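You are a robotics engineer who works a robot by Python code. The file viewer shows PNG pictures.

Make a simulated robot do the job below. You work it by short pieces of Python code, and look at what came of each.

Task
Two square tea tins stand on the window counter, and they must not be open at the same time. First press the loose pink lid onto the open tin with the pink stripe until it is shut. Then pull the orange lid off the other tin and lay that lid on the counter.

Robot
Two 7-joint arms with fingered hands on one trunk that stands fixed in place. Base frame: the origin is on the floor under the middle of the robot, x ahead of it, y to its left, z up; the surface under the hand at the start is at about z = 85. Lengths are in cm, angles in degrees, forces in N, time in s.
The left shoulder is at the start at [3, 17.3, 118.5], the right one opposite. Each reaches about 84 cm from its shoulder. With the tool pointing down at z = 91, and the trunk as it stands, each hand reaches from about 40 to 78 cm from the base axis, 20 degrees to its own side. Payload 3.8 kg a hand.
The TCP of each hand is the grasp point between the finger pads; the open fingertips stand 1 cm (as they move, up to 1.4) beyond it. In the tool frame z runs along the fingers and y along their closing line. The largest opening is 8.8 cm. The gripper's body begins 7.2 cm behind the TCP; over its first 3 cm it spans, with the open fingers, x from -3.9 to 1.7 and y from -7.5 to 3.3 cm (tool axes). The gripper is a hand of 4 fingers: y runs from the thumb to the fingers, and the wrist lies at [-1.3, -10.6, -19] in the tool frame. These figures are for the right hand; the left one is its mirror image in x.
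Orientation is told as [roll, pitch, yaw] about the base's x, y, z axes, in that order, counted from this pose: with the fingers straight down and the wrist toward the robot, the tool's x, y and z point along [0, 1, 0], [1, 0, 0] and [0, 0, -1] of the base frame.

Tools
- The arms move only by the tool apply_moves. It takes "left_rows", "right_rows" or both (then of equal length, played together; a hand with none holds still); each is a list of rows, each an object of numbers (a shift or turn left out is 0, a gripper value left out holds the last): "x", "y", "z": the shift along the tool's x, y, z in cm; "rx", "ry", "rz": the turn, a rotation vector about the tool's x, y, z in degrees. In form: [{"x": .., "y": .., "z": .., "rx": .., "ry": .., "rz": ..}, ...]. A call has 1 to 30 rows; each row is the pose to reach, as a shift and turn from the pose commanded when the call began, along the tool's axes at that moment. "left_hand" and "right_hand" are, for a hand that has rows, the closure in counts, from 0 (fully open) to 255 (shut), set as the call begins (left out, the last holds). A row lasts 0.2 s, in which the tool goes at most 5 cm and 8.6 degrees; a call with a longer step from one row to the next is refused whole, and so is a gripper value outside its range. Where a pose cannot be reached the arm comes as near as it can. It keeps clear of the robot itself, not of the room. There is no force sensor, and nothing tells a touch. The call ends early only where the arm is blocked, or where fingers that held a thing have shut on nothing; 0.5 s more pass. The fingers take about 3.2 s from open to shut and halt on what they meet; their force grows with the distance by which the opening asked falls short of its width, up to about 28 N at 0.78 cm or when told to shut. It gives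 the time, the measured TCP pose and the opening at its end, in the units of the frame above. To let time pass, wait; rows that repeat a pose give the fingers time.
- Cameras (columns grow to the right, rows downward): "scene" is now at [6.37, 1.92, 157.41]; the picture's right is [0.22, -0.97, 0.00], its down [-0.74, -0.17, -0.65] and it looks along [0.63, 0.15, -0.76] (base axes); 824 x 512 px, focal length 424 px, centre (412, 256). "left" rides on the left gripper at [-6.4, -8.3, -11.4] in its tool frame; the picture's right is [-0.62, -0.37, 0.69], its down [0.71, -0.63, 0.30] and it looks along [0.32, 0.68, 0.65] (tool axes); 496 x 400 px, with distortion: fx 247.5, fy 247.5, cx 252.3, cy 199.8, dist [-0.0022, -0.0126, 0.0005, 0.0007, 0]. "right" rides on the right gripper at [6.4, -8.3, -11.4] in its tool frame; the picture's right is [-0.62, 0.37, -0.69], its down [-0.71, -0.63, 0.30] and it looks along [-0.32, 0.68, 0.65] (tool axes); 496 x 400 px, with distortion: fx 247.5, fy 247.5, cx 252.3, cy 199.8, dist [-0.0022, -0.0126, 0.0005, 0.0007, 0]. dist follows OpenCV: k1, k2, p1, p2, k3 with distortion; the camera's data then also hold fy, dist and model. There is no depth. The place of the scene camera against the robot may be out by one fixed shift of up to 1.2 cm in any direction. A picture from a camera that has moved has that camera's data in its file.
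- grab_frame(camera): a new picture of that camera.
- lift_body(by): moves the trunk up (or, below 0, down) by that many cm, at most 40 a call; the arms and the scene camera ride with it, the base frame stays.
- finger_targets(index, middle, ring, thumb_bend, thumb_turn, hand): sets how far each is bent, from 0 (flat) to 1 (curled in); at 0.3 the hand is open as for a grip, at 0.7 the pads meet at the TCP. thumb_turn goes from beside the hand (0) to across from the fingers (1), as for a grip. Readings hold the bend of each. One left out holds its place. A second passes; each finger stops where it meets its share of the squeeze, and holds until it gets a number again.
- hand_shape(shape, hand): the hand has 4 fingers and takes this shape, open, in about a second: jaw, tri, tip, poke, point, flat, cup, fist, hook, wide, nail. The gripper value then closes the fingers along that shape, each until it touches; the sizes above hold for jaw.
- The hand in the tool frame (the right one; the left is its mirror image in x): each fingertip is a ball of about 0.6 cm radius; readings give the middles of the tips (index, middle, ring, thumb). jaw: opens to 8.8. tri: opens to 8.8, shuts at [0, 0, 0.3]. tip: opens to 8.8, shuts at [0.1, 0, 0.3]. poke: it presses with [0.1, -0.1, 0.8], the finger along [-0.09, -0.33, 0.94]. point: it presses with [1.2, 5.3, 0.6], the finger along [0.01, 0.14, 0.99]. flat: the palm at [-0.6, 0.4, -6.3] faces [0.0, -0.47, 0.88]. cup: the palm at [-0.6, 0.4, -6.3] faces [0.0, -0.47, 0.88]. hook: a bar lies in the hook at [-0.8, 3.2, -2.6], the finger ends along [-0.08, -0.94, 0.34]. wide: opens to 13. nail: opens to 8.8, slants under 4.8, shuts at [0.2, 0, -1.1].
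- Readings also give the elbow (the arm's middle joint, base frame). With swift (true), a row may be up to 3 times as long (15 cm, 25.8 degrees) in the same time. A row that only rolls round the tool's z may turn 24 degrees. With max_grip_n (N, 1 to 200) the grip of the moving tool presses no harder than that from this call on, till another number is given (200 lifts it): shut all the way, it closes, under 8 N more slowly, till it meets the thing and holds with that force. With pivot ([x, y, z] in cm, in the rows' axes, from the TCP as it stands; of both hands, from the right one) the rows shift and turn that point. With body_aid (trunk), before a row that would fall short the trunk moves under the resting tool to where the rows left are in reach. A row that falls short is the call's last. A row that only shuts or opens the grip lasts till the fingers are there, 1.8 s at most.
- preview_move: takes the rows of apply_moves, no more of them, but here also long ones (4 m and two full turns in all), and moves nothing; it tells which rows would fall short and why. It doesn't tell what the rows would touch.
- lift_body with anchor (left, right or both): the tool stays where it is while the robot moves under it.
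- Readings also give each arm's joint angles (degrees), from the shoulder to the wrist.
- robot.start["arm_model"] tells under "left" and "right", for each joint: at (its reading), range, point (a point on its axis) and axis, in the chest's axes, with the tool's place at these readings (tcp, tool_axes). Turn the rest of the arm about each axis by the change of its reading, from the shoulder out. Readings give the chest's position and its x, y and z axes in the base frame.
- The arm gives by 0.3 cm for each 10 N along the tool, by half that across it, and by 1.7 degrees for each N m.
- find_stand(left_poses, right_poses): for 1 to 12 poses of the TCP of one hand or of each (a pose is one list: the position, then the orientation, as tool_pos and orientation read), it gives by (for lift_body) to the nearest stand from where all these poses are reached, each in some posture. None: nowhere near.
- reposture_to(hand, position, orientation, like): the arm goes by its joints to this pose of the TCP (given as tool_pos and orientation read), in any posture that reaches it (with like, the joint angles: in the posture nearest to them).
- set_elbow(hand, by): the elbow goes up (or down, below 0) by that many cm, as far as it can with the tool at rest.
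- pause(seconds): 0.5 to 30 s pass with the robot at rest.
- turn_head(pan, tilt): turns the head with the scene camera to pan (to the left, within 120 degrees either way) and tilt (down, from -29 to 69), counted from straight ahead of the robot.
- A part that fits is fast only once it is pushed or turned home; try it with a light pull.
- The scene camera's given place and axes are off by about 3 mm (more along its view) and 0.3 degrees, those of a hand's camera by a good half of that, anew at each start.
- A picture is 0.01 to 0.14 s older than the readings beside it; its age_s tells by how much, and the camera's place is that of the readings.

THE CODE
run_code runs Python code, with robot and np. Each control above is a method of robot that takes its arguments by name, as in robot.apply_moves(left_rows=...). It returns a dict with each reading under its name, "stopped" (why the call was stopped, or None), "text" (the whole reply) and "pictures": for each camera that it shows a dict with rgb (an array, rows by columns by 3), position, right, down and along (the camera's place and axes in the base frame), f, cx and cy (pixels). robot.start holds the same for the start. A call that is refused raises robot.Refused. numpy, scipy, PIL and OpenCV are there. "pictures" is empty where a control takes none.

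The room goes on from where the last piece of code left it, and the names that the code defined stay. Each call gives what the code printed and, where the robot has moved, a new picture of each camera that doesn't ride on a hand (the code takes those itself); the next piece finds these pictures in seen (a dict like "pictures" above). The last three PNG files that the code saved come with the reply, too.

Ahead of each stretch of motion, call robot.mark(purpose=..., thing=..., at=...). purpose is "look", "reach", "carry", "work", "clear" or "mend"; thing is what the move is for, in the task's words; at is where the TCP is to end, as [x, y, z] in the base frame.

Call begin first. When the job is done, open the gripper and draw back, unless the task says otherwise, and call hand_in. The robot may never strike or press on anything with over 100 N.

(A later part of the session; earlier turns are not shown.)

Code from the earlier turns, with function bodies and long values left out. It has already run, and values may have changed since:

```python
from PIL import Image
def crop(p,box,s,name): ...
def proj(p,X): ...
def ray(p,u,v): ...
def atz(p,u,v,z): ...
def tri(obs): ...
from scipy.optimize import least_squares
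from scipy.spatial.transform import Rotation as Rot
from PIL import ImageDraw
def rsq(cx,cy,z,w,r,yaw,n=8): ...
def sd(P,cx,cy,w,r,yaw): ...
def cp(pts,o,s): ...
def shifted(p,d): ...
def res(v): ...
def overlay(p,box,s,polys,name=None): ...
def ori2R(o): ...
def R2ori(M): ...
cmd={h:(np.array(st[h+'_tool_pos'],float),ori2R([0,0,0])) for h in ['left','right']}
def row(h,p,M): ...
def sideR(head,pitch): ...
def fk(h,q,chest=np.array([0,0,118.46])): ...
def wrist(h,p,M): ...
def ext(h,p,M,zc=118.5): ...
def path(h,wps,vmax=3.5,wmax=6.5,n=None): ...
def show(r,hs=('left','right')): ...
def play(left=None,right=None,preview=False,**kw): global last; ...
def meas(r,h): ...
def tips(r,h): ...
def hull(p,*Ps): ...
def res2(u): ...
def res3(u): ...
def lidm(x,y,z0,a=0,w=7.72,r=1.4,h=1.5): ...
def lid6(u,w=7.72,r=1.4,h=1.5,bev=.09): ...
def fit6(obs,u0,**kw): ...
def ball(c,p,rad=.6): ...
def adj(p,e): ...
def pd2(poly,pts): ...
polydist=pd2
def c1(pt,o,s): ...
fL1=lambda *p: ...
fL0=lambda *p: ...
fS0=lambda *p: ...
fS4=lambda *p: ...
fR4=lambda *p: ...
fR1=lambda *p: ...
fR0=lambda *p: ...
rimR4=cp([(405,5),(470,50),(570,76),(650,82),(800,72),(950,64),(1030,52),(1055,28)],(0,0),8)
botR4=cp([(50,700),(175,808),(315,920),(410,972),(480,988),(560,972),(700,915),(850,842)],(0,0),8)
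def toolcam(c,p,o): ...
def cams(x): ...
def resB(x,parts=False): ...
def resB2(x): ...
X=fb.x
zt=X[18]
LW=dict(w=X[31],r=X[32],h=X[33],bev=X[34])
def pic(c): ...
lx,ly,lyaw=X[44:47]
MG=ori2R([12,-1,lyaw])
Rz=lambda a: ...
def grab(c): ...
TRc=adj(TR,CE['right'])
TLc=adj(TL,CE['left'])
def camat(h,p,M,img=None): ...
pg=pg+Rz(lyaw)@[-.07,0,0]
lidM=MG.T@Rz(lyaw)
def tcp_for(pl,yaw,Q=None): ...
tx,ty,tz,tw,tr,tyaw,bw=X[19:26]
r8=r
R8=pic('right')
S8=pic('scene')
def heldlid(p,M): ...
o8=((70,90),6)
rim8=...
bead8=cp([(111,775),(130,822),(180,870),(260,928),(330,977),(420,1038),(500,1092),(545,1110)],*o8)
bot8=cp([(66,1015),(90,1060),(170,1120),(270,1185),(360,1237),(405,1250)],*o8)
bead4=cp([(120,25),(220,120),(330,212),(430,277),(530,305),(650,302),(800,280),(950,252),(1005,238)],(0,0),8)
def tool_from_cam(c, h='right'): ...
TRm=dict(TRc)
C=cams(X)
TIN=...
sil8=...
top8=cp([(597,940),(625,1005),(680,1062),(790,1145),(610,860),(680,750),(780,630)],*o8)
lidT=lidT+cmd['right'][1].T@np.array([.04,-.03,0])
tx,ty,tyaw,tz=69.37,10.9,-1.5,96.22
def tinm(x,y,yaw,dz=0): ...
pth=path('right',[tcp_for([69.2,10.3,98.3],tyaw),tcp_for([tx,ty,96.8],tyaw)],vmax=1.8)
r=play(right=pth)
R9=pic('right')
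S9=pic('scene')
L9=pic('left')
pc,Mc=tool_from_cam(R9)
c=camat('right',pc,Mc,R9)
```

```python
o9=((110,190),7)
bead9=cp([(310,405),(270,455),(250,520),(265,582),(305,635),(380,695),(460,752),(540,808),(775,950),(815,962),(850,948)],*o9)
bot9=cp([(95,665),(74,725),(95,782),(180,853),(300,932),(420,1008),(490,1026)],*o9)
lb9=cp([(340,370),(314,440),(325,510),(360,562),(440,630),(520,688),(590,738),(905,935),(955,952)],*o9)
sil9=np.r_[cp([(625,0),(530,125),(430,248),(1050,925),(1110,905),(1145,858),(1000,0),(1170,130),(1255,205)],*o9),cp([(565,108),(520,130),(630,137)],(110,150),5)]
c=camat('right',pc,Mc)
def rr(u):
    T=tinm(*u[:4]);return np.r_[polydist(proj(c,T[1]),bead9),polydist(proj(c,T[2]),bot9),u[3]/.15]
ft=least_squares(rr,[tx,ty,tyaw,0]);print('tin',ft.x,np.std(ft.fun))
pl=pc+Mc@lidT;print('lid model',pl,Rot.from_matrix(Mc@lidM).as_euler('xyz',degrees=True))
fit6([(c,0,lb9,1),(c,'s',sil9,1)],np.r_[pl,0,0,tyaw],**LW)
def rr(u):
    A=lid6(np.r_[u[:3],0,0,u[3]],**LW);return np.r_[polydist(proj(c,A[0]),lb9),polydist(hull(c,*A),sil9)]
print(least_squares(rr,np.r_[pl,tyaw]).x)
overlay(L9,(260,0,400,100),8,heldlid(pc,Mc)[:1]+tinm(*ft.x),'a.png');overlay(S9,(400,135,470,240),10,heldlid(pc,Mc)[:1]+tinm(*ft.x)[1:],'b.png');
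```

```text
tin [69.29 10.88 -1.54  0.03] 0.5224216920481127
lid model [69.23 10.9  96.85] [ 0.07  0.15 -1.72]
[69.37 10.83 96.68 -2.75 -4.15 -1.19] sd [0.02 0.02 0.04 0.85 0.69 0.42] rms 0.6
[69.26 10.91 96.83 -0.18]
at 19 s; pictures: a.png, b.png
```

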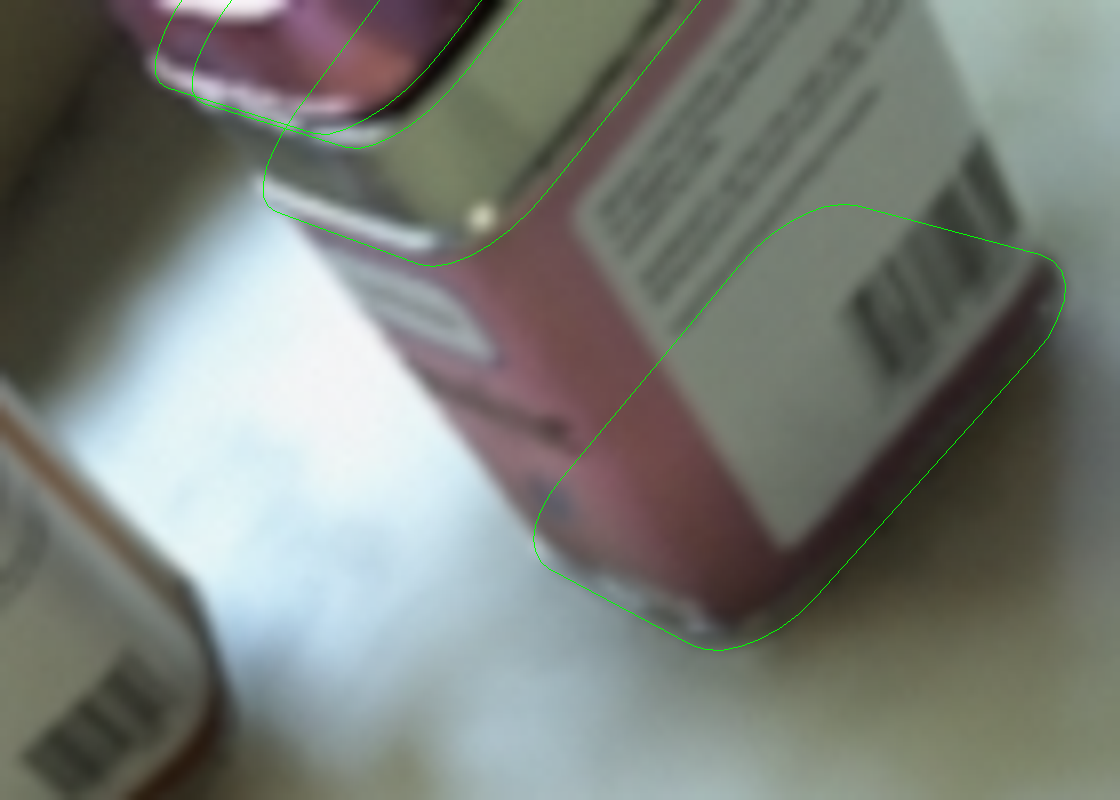

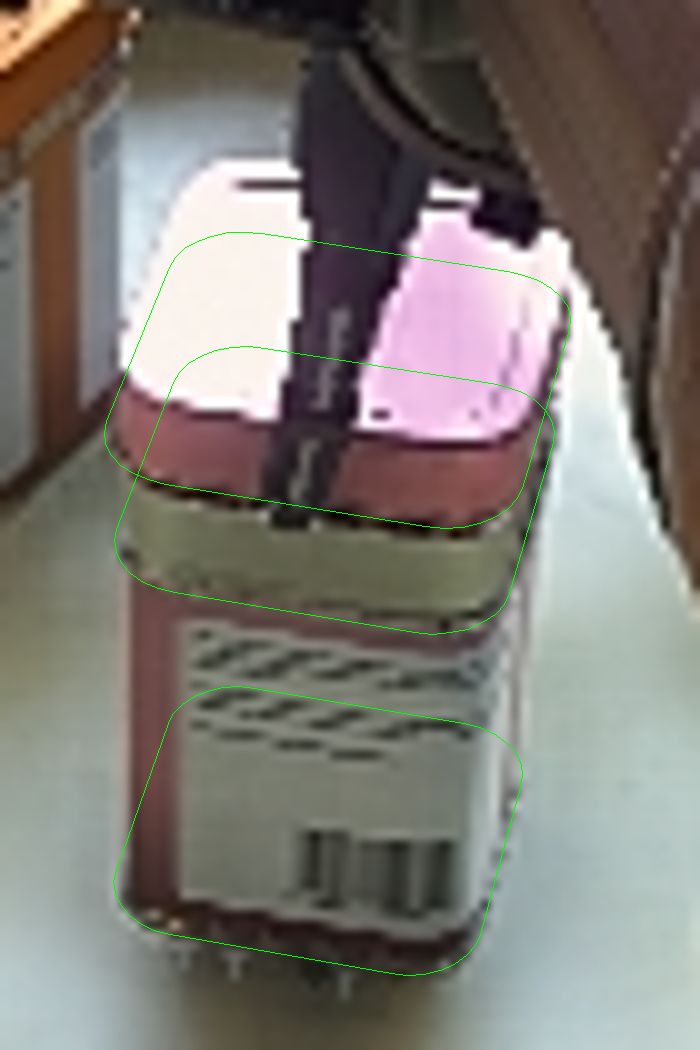

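```python
robot.mark(purpose='work',thing='pink lid',at=[69.25,10.85,96.0])
pth=[tcp_for([tx+.04,ty,z],tyaw-.3) for z in (96.65,96.4,96.15,95.9,95.65,95.5)]
r=play(right=pth);r10=r
R10=pic('right');S10=pic('scene');L10=pic('left')
pc,Mc=tool_from_cam(R10);print(pc,R2ori(Mc))
c=camat('right',pc,Mc,R10)
overlay(c,(110,150,320,360),5,heldlid(pc,Mc)+tinm(*ft.x)[1:],'a.png')
crop(S10,(360,110,480,240),8,'b.png')
crop(L10,(200,0,400,125),6,'c.png')
```

```text
t 21.7 stopped None chest [0.02, 0.01, 108.51]
right cmd [69.25 10.85 96.65] [12.  -1.  -1.8] meas [69.03, 10.79, 96.81] [12.1, -0.9, -1.8] gap 7.69
   tips [[0.8, 4.67, 0.26], [-0.8, 4.64, 0.35], [-2.12, -0.3, -5.61], [0.04, -4.38, 0.29]] bend [0.33, 0.33, 1.0, 0.41, 0.98] q [-34.8, 73.5, -32.2, 44.5, 7.9, 34.3, 26.6] elbow [30.29, -3.99, 120.11]
[69.   10.82 96.87] [12.03 -0.74 -1.68]
at 22 s; pictures: scene, a.png, b.png, c.png
```

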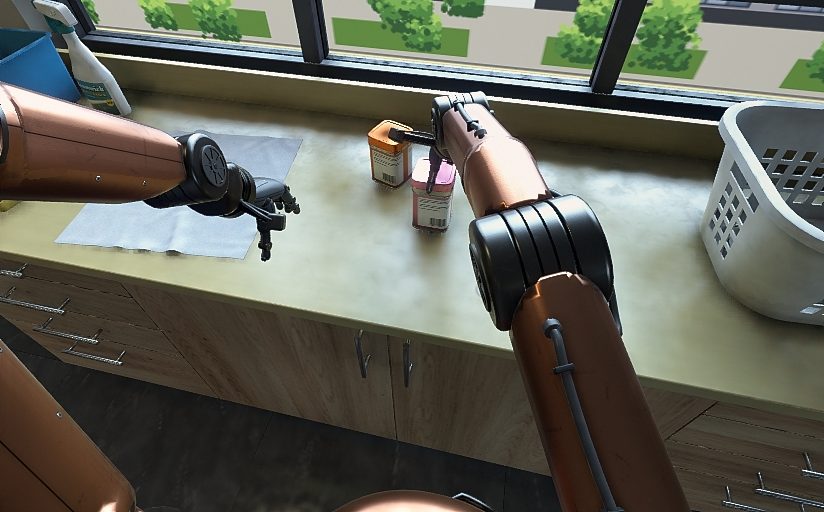

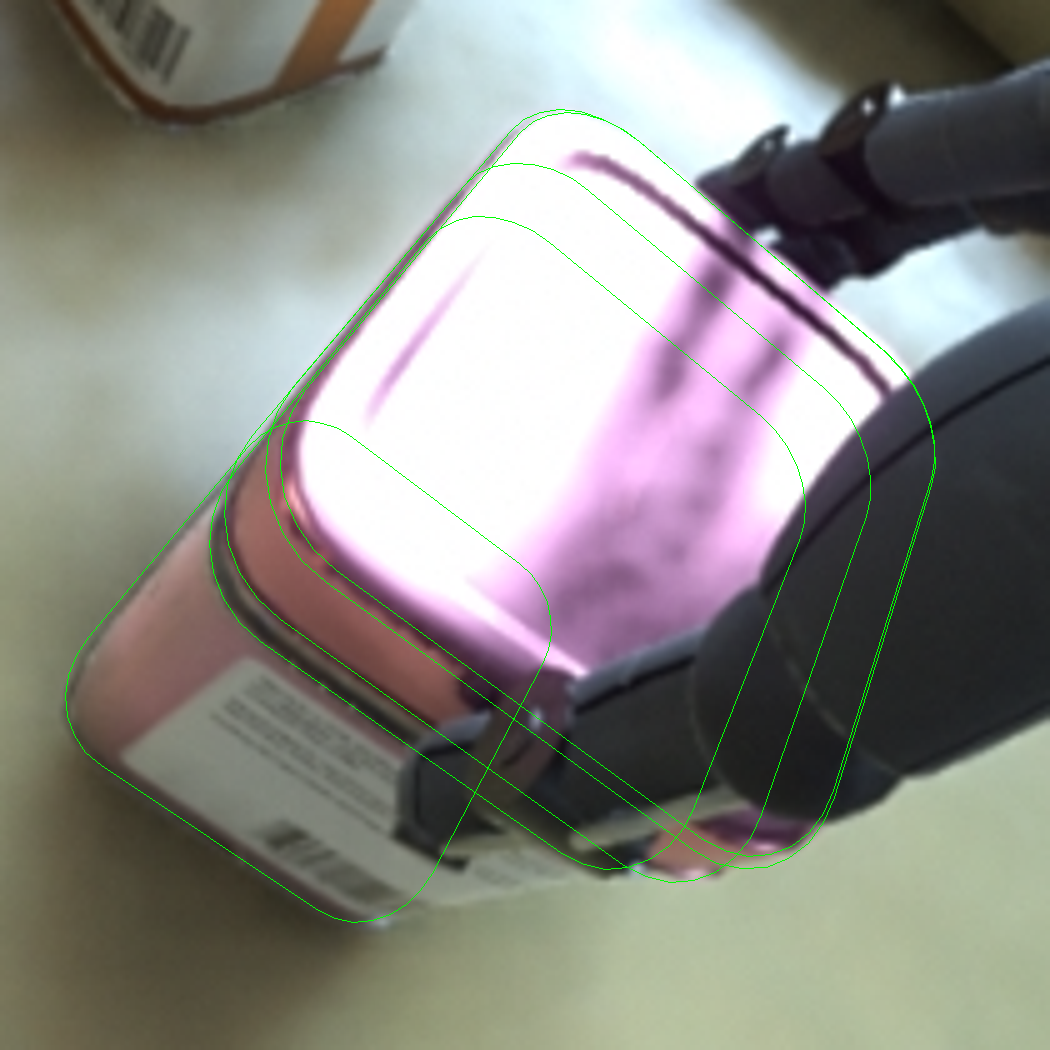

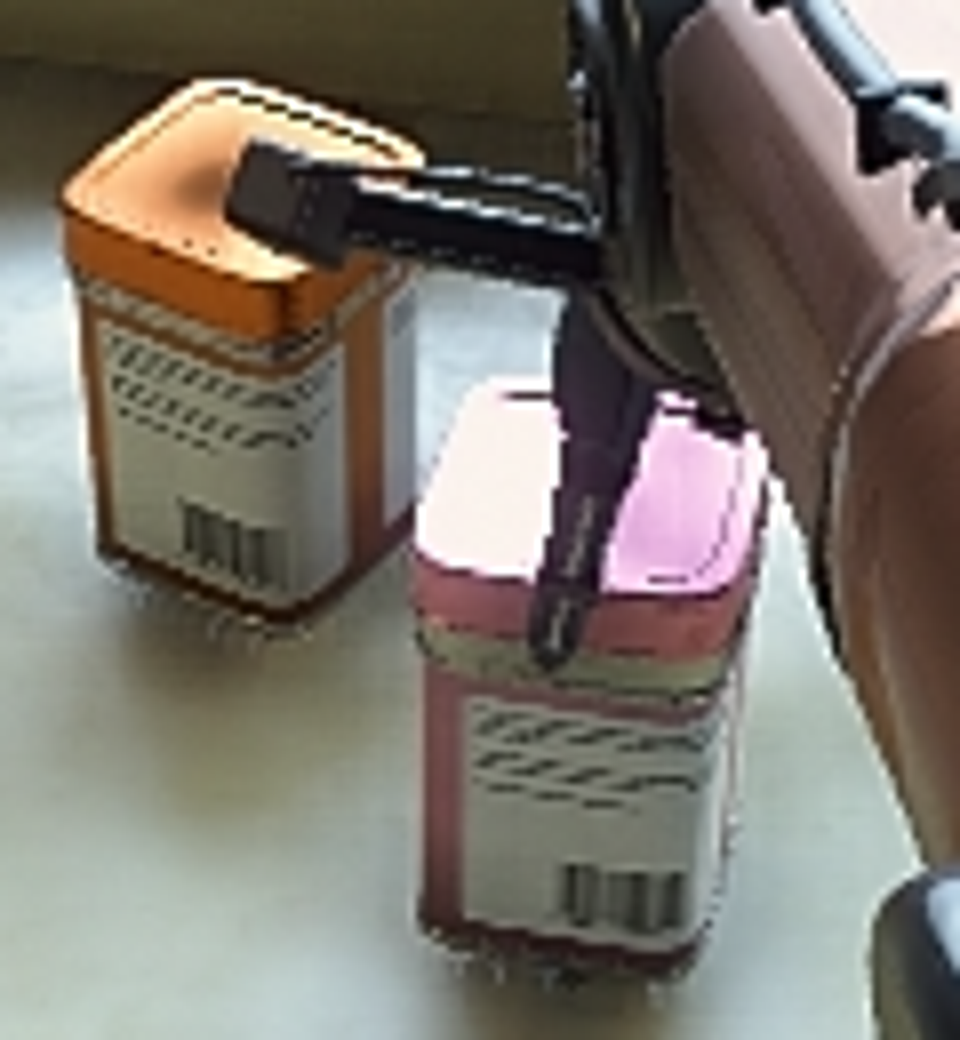

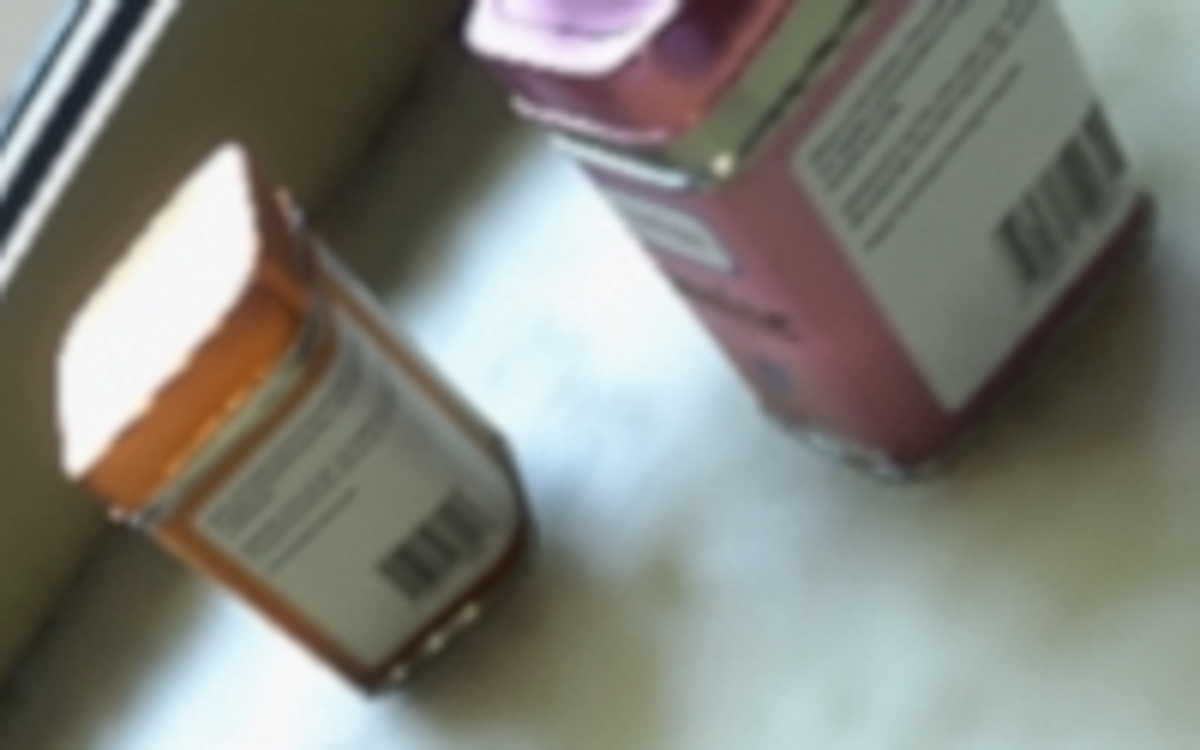

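```python
pth=[tcp_for([tx+.08,ty,z],tyaw-.3) for z in (95.45,95.35,95.2,95.0,94.8,94.6,94.45)]
r=play(right=pth,max_grip_n=18);r11=r
R11=pic('right');S11=pic('scene');L11=pic('left')
pc,Mc=tool_from_cam(R11);print(pc,R2ori(Mc))
c=camat('right',pc,Mc,R11)
overlay(c,(110,150,320,360),5,heldlid(pc,Mc)+tinm(*ft.x)[1:],'a.png')
crop(S11,(360,110,480,240),8,'b.png')
crop(L11,(200,0,400,125),6,'c.png')
```

```text
t 23.3 stopped None chest [-0.02, -0.0, 108.52]
right cmd [69.29 10.85 95.6 ] [12.  -1.  -1.8] meas [69.21, 10.73, 96.1] [12.2, -1.0, -1.8] gap 7.63
   tips [[0.67, 4.42, 0.35], [-0.72, 4.48, 0.23], [-2.09, -0.29, -5.45], [0.0, -4.28, 0.25]] bend [0.34, 0.34, 1.0, 0.42, 0.98] q [-34.5, 74.1, -32.1, 44.5, 8.0, 33.5, 26.6] elbow [30.29, -3.66, 119.77]
[69.09 10.8  96.15] [12.17 -0.81 -1.66]
at 23 s; pictures: scene, a.png, b.png, c.png
```

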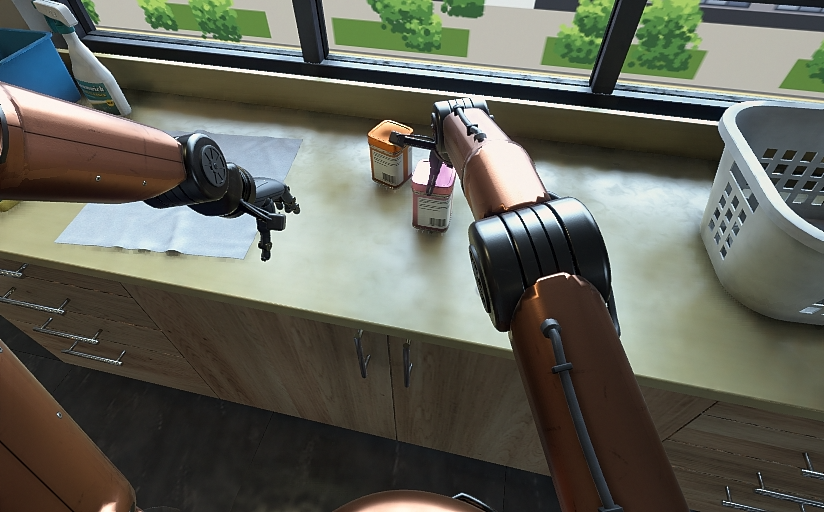

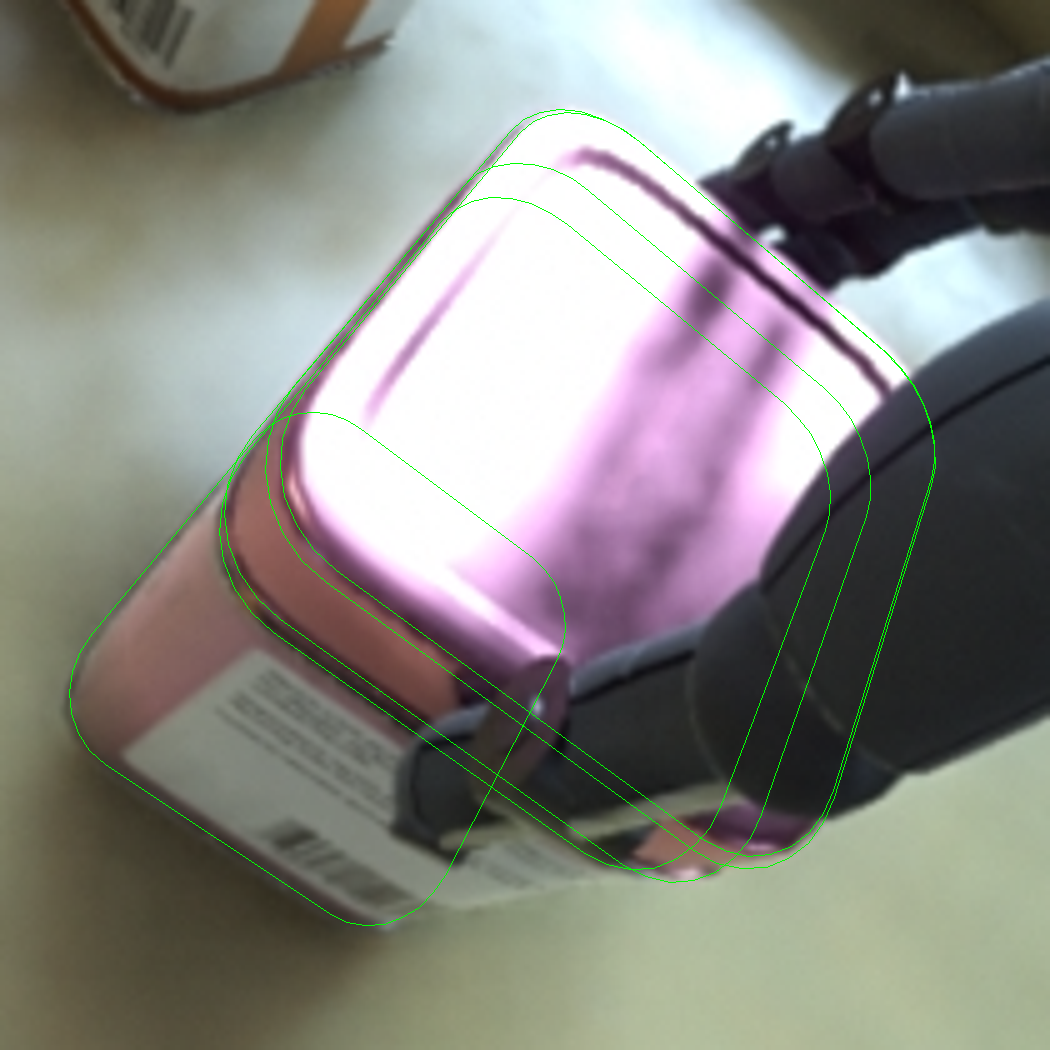

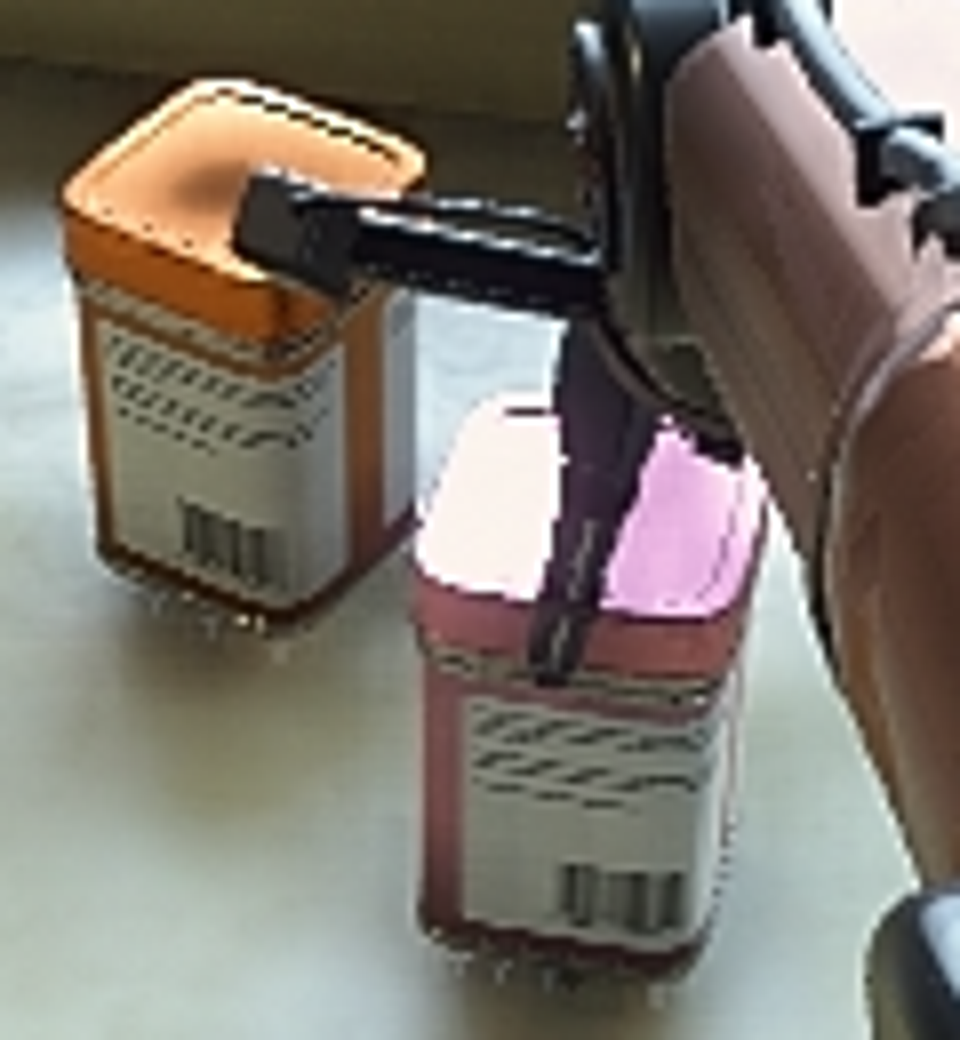

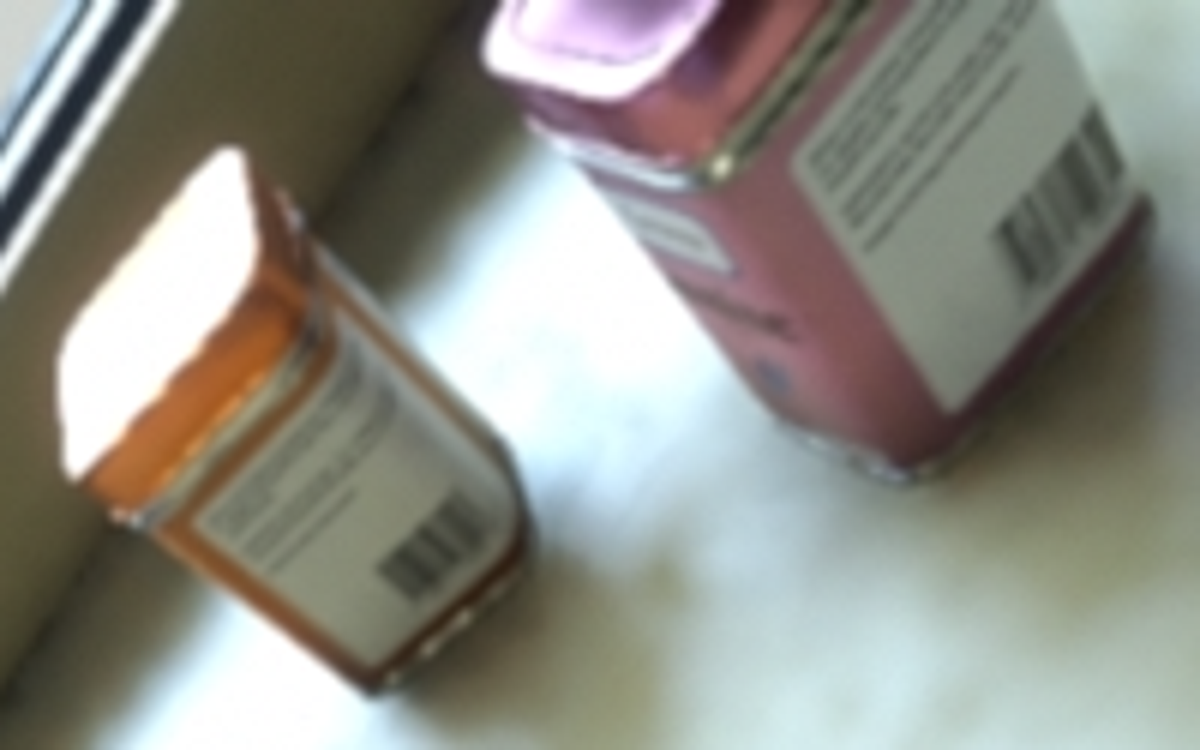

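```python
pth=[tcp_for([tx+.08,ty,z],tyaw-.3) for z in (94.4,94.3,94.18,94.08)]
r=play(right=pth,max_grip_n=24);r12=r
R12=pic('right');S12=pic('scene');L12=pic('left')
pc,Mc=tool_from_cam(R12);print(pc,R2ori(Mc))
c=camat('right',pc,Mc,R12)
overlay(c,(110,150,320,360),5,heldlid(pc,Mc)+tinm(*ft.x)[1:],'a.png')
crop(S12,(360,110,480,240),8,'b.png')
def side(ps,box,s,name):
    a=np.hstack([p['rgb'][box[1]:box[3],box[0]:box[2]] for p in ps]);Image.fromarray(a).resize((a.shape[1]*s,a.shape[0]*s),Image.BICUBIC).save(name)
side([L11,L12],(275,0,355,50),9,'c.png')
```

```text
t 24.2 stopped None chest [-0.15, 0.01, 108.5]
right cmd [69.29 10.85 95.23] [12.  -1.  -1.8] meas [69.17, 10.72, 96.05] [12.3, -1.4, -1.7] gap 7.64
   tips [[0.85, 4.53, 0.22], [-0.77, 4.63, 0.34], [-2.04, -0.33, -5.62], [0.0, -4.28, 0.25]] bend [0.34, 0.34, 1.0, 0.44, 0.98] q [-34.6, 73.9, -32.1, 45.2, 8.0, 32.7, 26.6] elbow [30.23, -3.93, 119.88]
[69.06 10.71 96.15] [12.23 -1.14 -1.78]
at 24 s; pictures: scene, a.png, b.png, c.png
```

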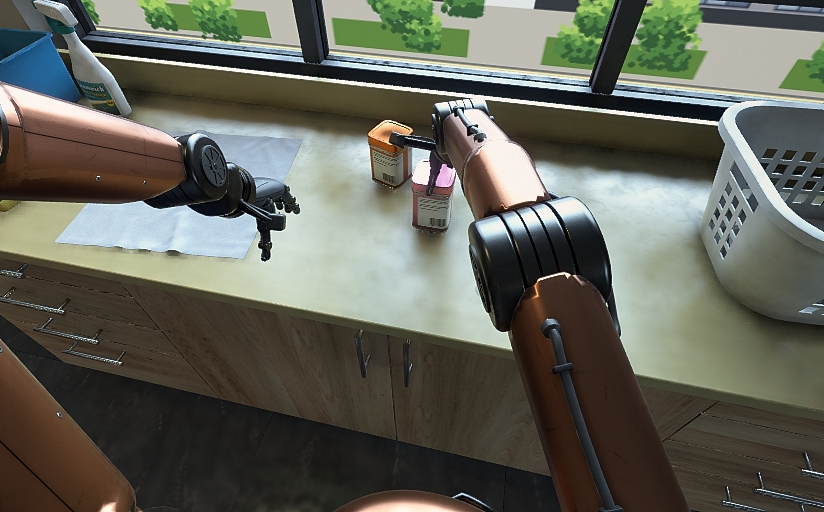

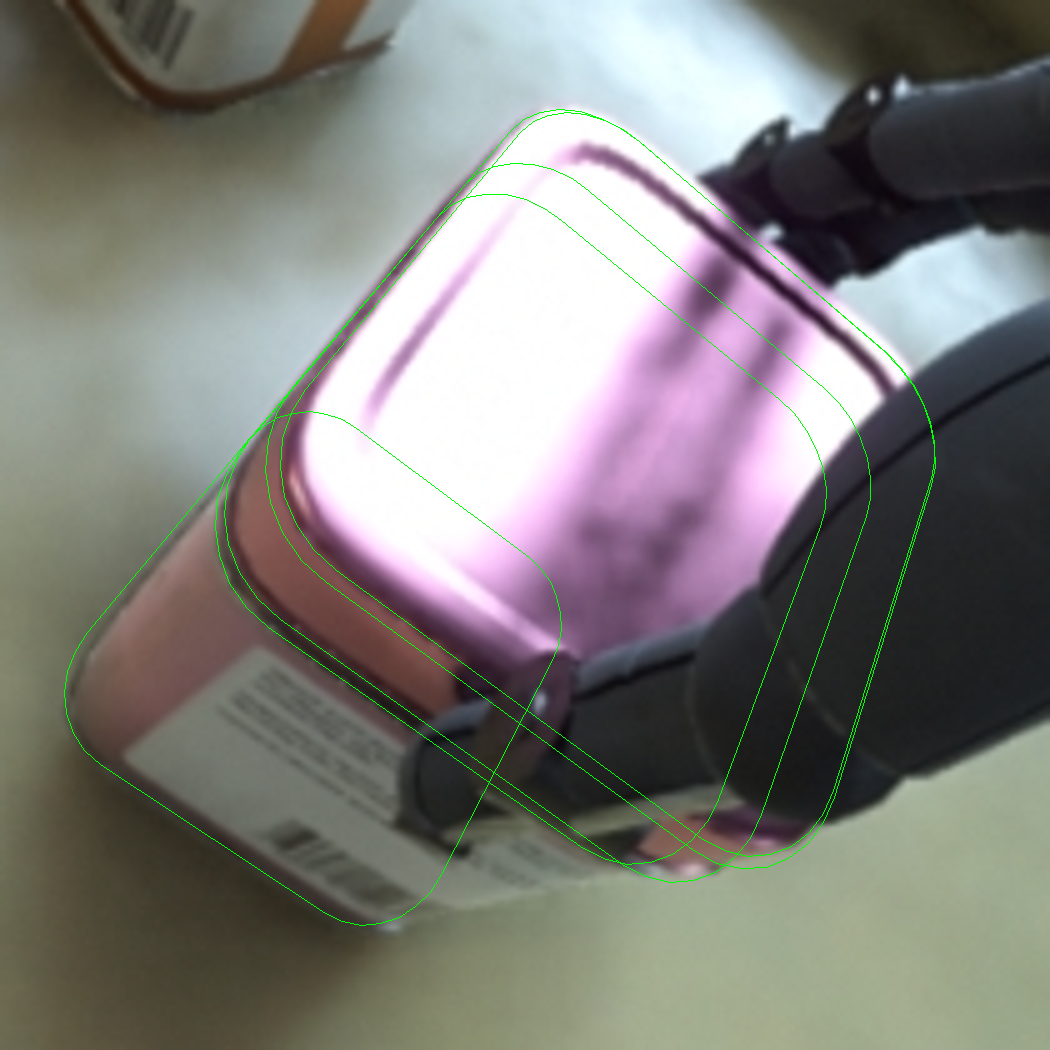

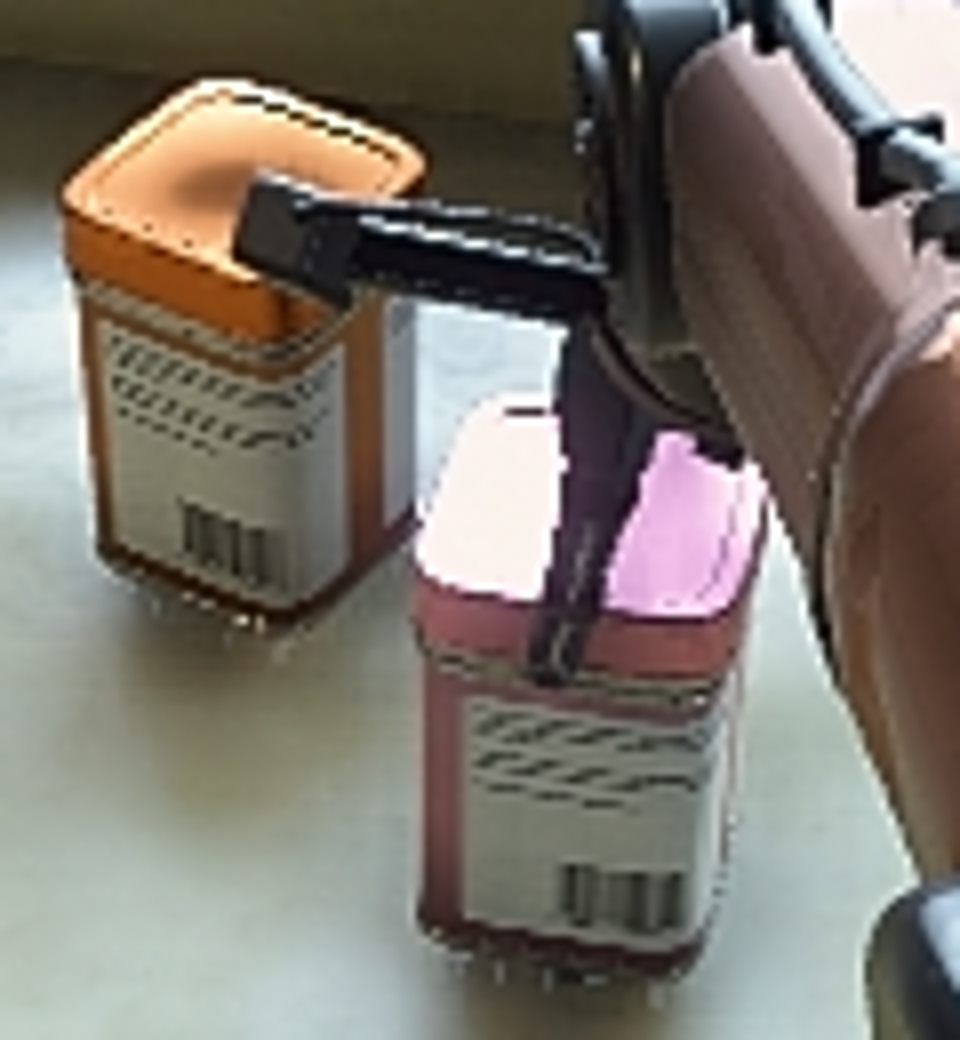

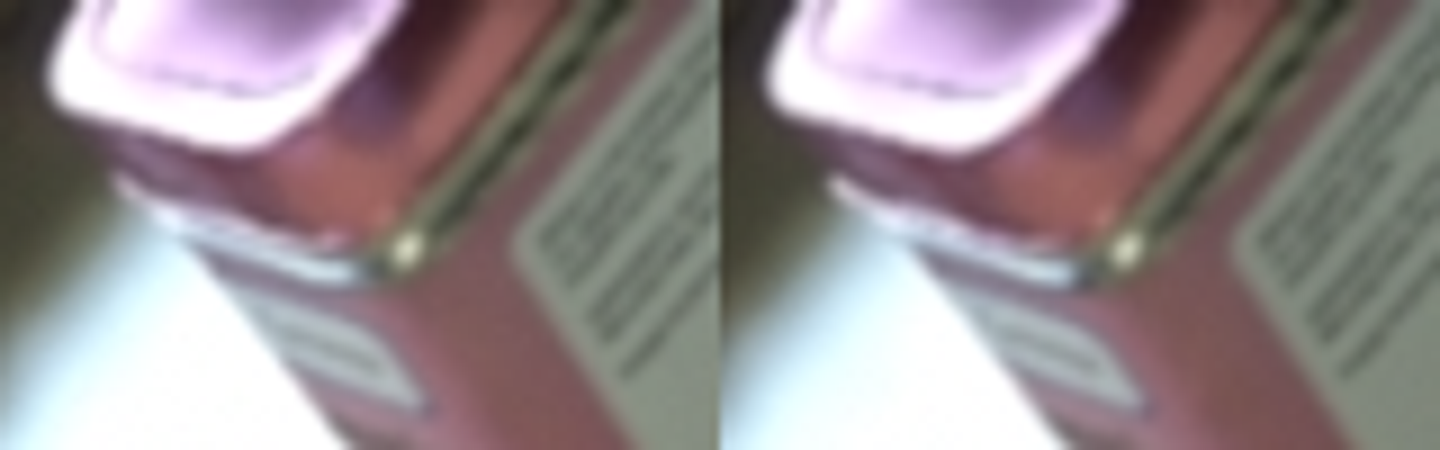

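```python
robot.mark(purpose='work',thing='pink lid',at=[69.27,10.85,96.6])
pth=[tcp_for([tx+.06,ty,z],tyaw-.3) for z in (94.5,94.9,95.25,95.45)]
r=play(right=pth,max_grip_n=14);r13=r
R13=pic('right');S13=pic('scene');L13=pic('left')
side([L12,L13],(275,0,400,90),6,'a.png')
side([S12,S13],(400,145,470,240),10,'b.png')
```

```text
t 25.6 stopped None chest [0.11, 0.09, 108.47]
right cmd [69.27 10.85 96.6 ] [12.  -1.  -1.8] meas [69.21, 10.7, 96.81] [12.1, -1.0, -1.6] gap 7.6
   tips [[0.85, 4.53, 0.22], [-0.83, 4.56, 0.35], [-2.04, -0.33, -5.62], [0.0, -4.42, 0.16]] bend [0.34, 0.34, 1.0, 0.41, 0.98] q [-34.7, 73.6, -32.1, 44.2, 7.8, 34.5, 26.6] elbow [30.24, -4.18, 119.73]
at 26 s; pictures: scene, a.png, b.png
```

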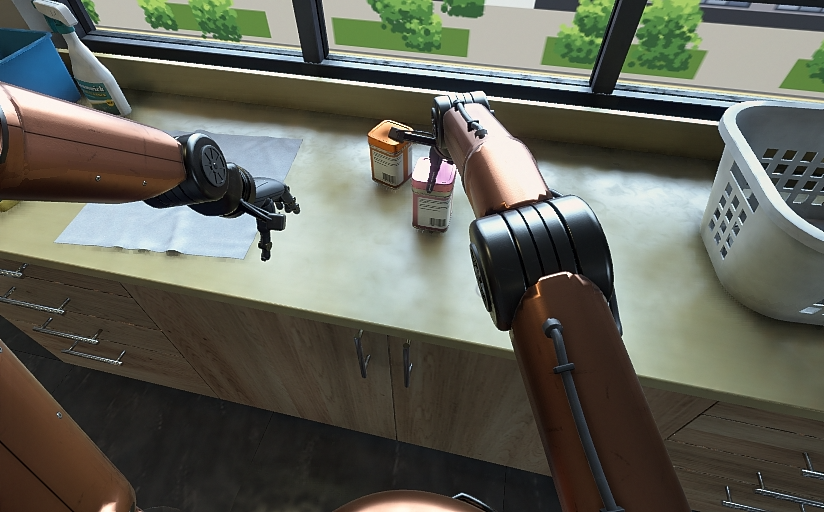

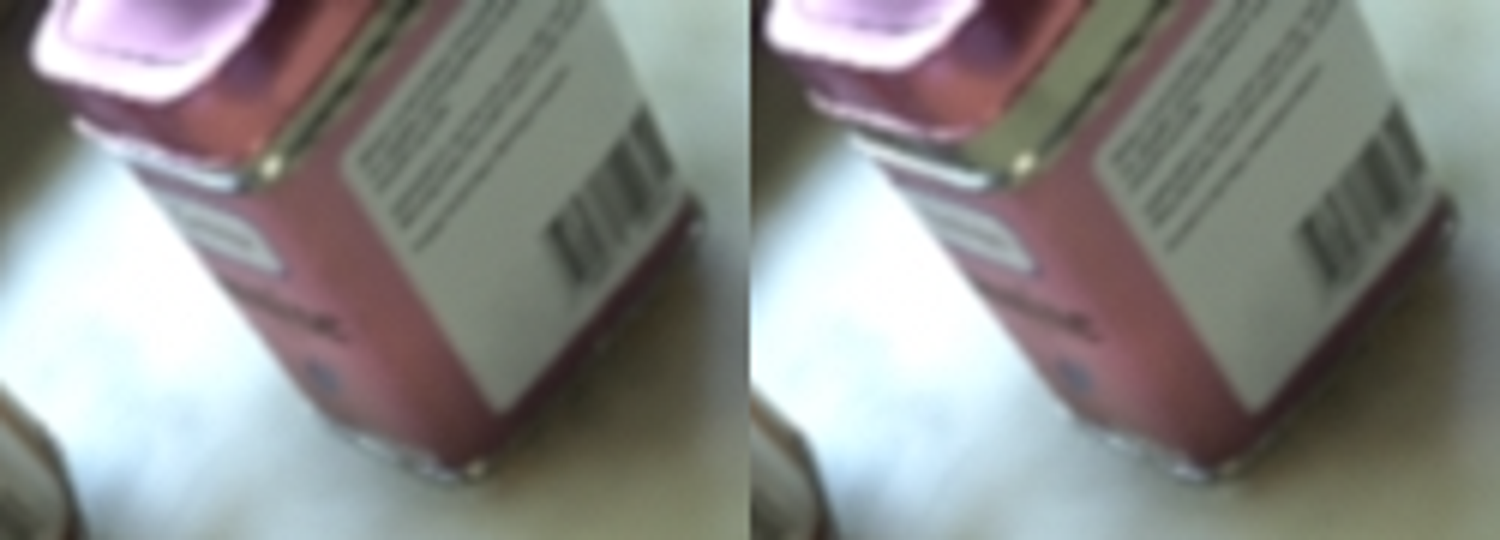

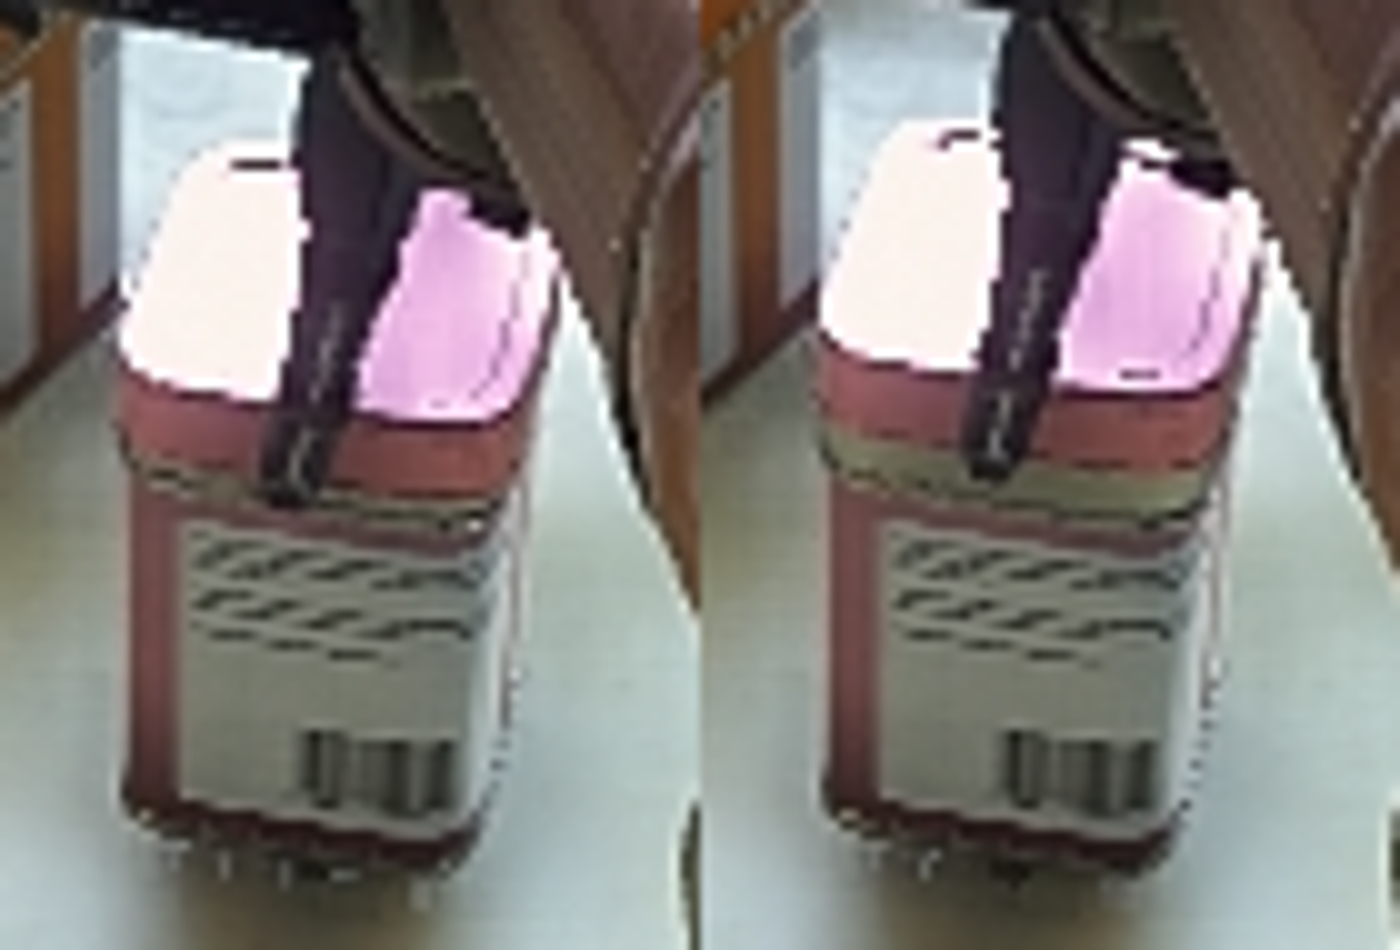

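```python
from scipy.ndimage import map_coordinates
ox,oy,oz,oyaw=X[26:30]
def face(c,x,y,yaw,off=3.8,z0=92.5,z1=97.8,half=2.6,res=100):
    zs=np.arange(z1,z0,-1/res);ys=np.arange(half,-half,-1/res*2)
    Y,Z=np.meshgrid(ys,zs);P=np.stack([np.full(Y.size,-off),Y.ravel(),Z.ravel()],1)@Rz(yaw).T+[x,y,0]
    q=proj(c,P)-.5
    return np.stack([map_coordinates(c['rgb'][...,k].astype(float),[q[:,1],q[:,0]],order=3).reshape(Y.shape) for k in range(3)],2).clip(0,255).astype(np.uint8)
def strip(ims,name):
    im=Image.fromarray(np.hstack(ims));d=ImageDraw.Draw(im)
    for z in np.arange(93,97.6,.5):
        for x in range(0,im.width,260): d.line([(x,(97.8-z)*100),(x+25,(97.8-z)*100)],fill=(0,255,0))
        d.text((28,(97.8-z)*100-5),str(z),fill=(0,255,0))
    im.save(name)
strip([face(L12,69.33,10.88,-1.5),face(L12,ox,oy,oyaw),face(S12,69.33,10.88,-1.5),face(S12,ox,oy,oyaw),face(C['L1'],69.33,10.88,-1.5)],'a.png')
strip([face(R8,ox,oy,oyaw+90),face(C['R4'],69.33,10.88,88.5),face(R8,ox,oy,oyaw),face(R12,ox,oy,oyaw+90),face(C['S4'],69.33,10.88,-1.5)],'b.png')
crop(R13,(0,0,496,400),2,'c.png')
```

```text
at 26 s; pictures: a.png, b.png, c.png
```

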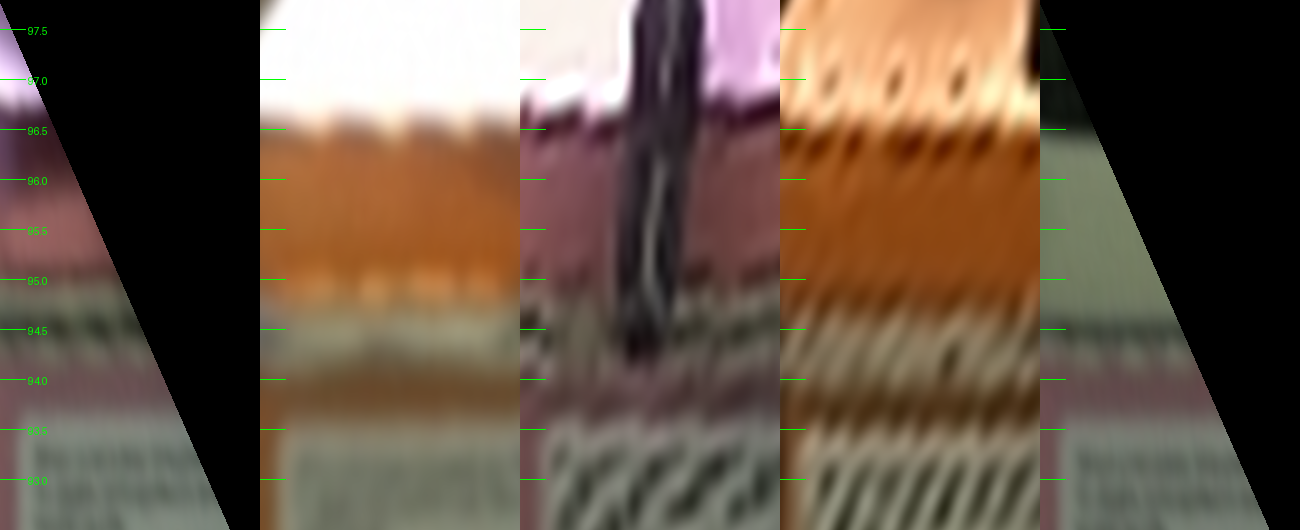

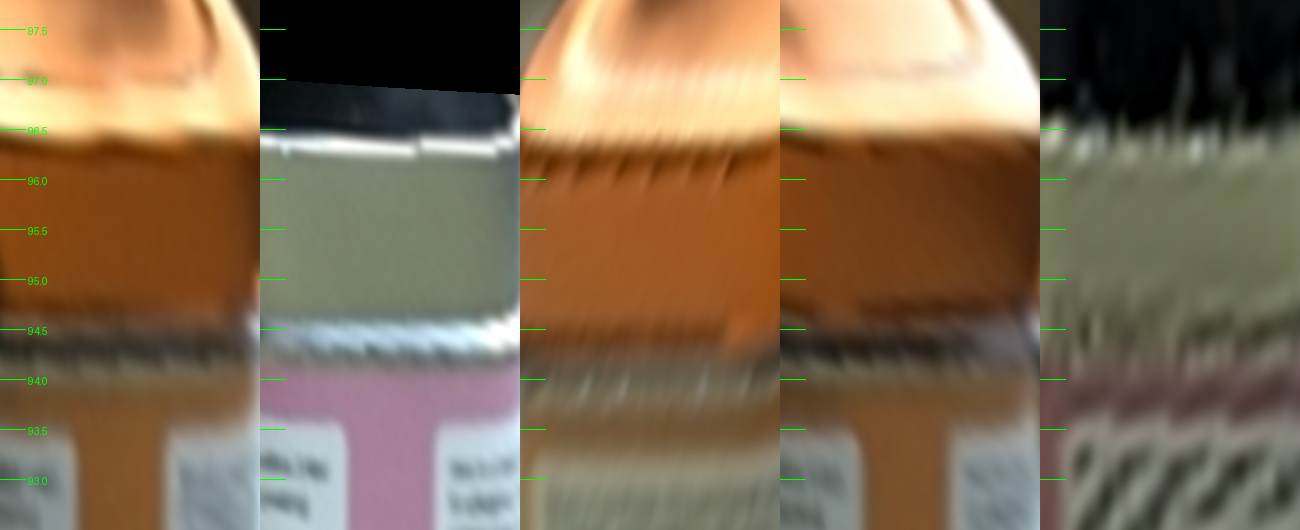

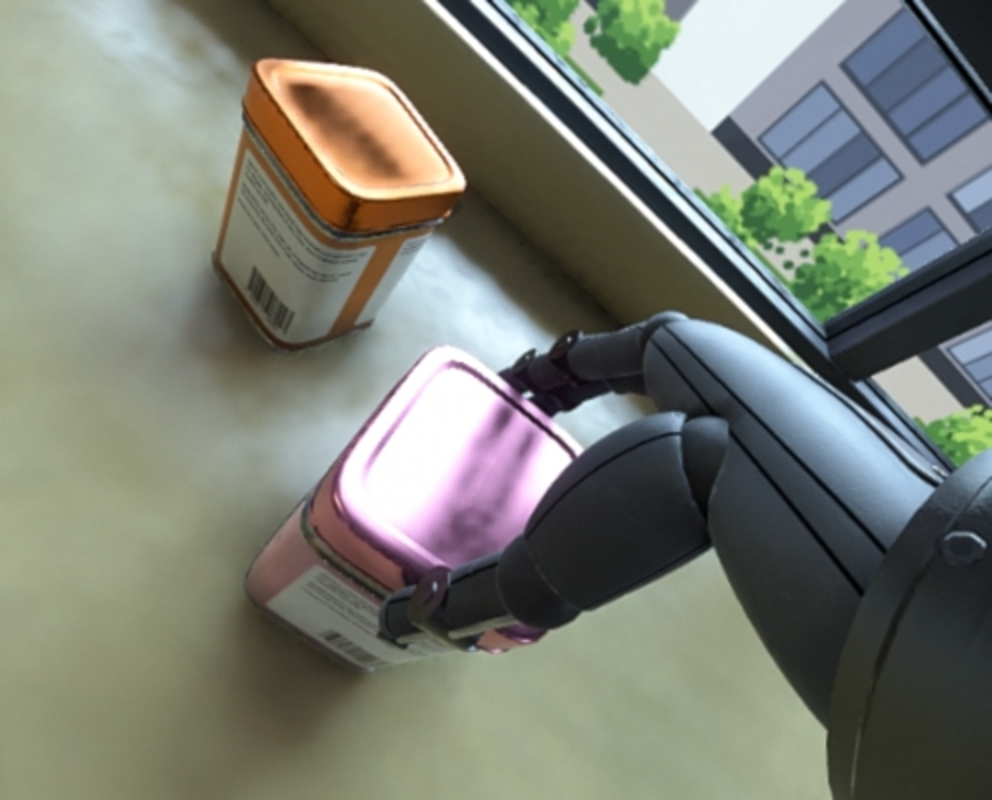

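```python
robot.mark(purpose='work',thing='pink lid',at=[69.27,10.85,98.5])
r=play(right=path('right',[tcp_for([tx+.06,ty,97.4],tyaw-.3)],vmax=.9),max_grip_n=10);r14=r
R14=pic('right');S14=pic('scene');L14=pic('left')
pc,Mc=tool_from_cam(R14);print(pc,R2ori(Mc))
c=camat('right',pc,Mc,R14)
overlay(c,(110,150,320,360),5,heldlid(pc,Mc)+tinm(*ft.x),'a.png')
crop(R14,(110,160,310,350),7,'b.png')
crop(S14,(400,135,470,240),10,'c.png')
```

```text
t 26.7 stopped None chest [0.11, 0.08, 108.47]
right cmd [69.27 10.85 98.55] [12.  -1.  -1.8] meas [69.13, 10.7, 98.84] [12.1, -1.0, -1.6] gap 7.57
   tips [[0.69, 4.66, 0.29], [-0.7, 4.57, 0.33], [-2.04, -0.33, -5.62], [0.0, -4.42, 0.16]] bend [0.34, 0.34, 1.0, 0.42, 0.98] q [-34.8, 72.6, -32.3, 42.4, 7.5, 37.2, 26.7] elbow [29.99, -4.1, 120.63]
[69.1  10.86 98.77] [12.07 -0.87 -1.64]
at 27 s; pictures: scene, a.png, b.png, c.png
```

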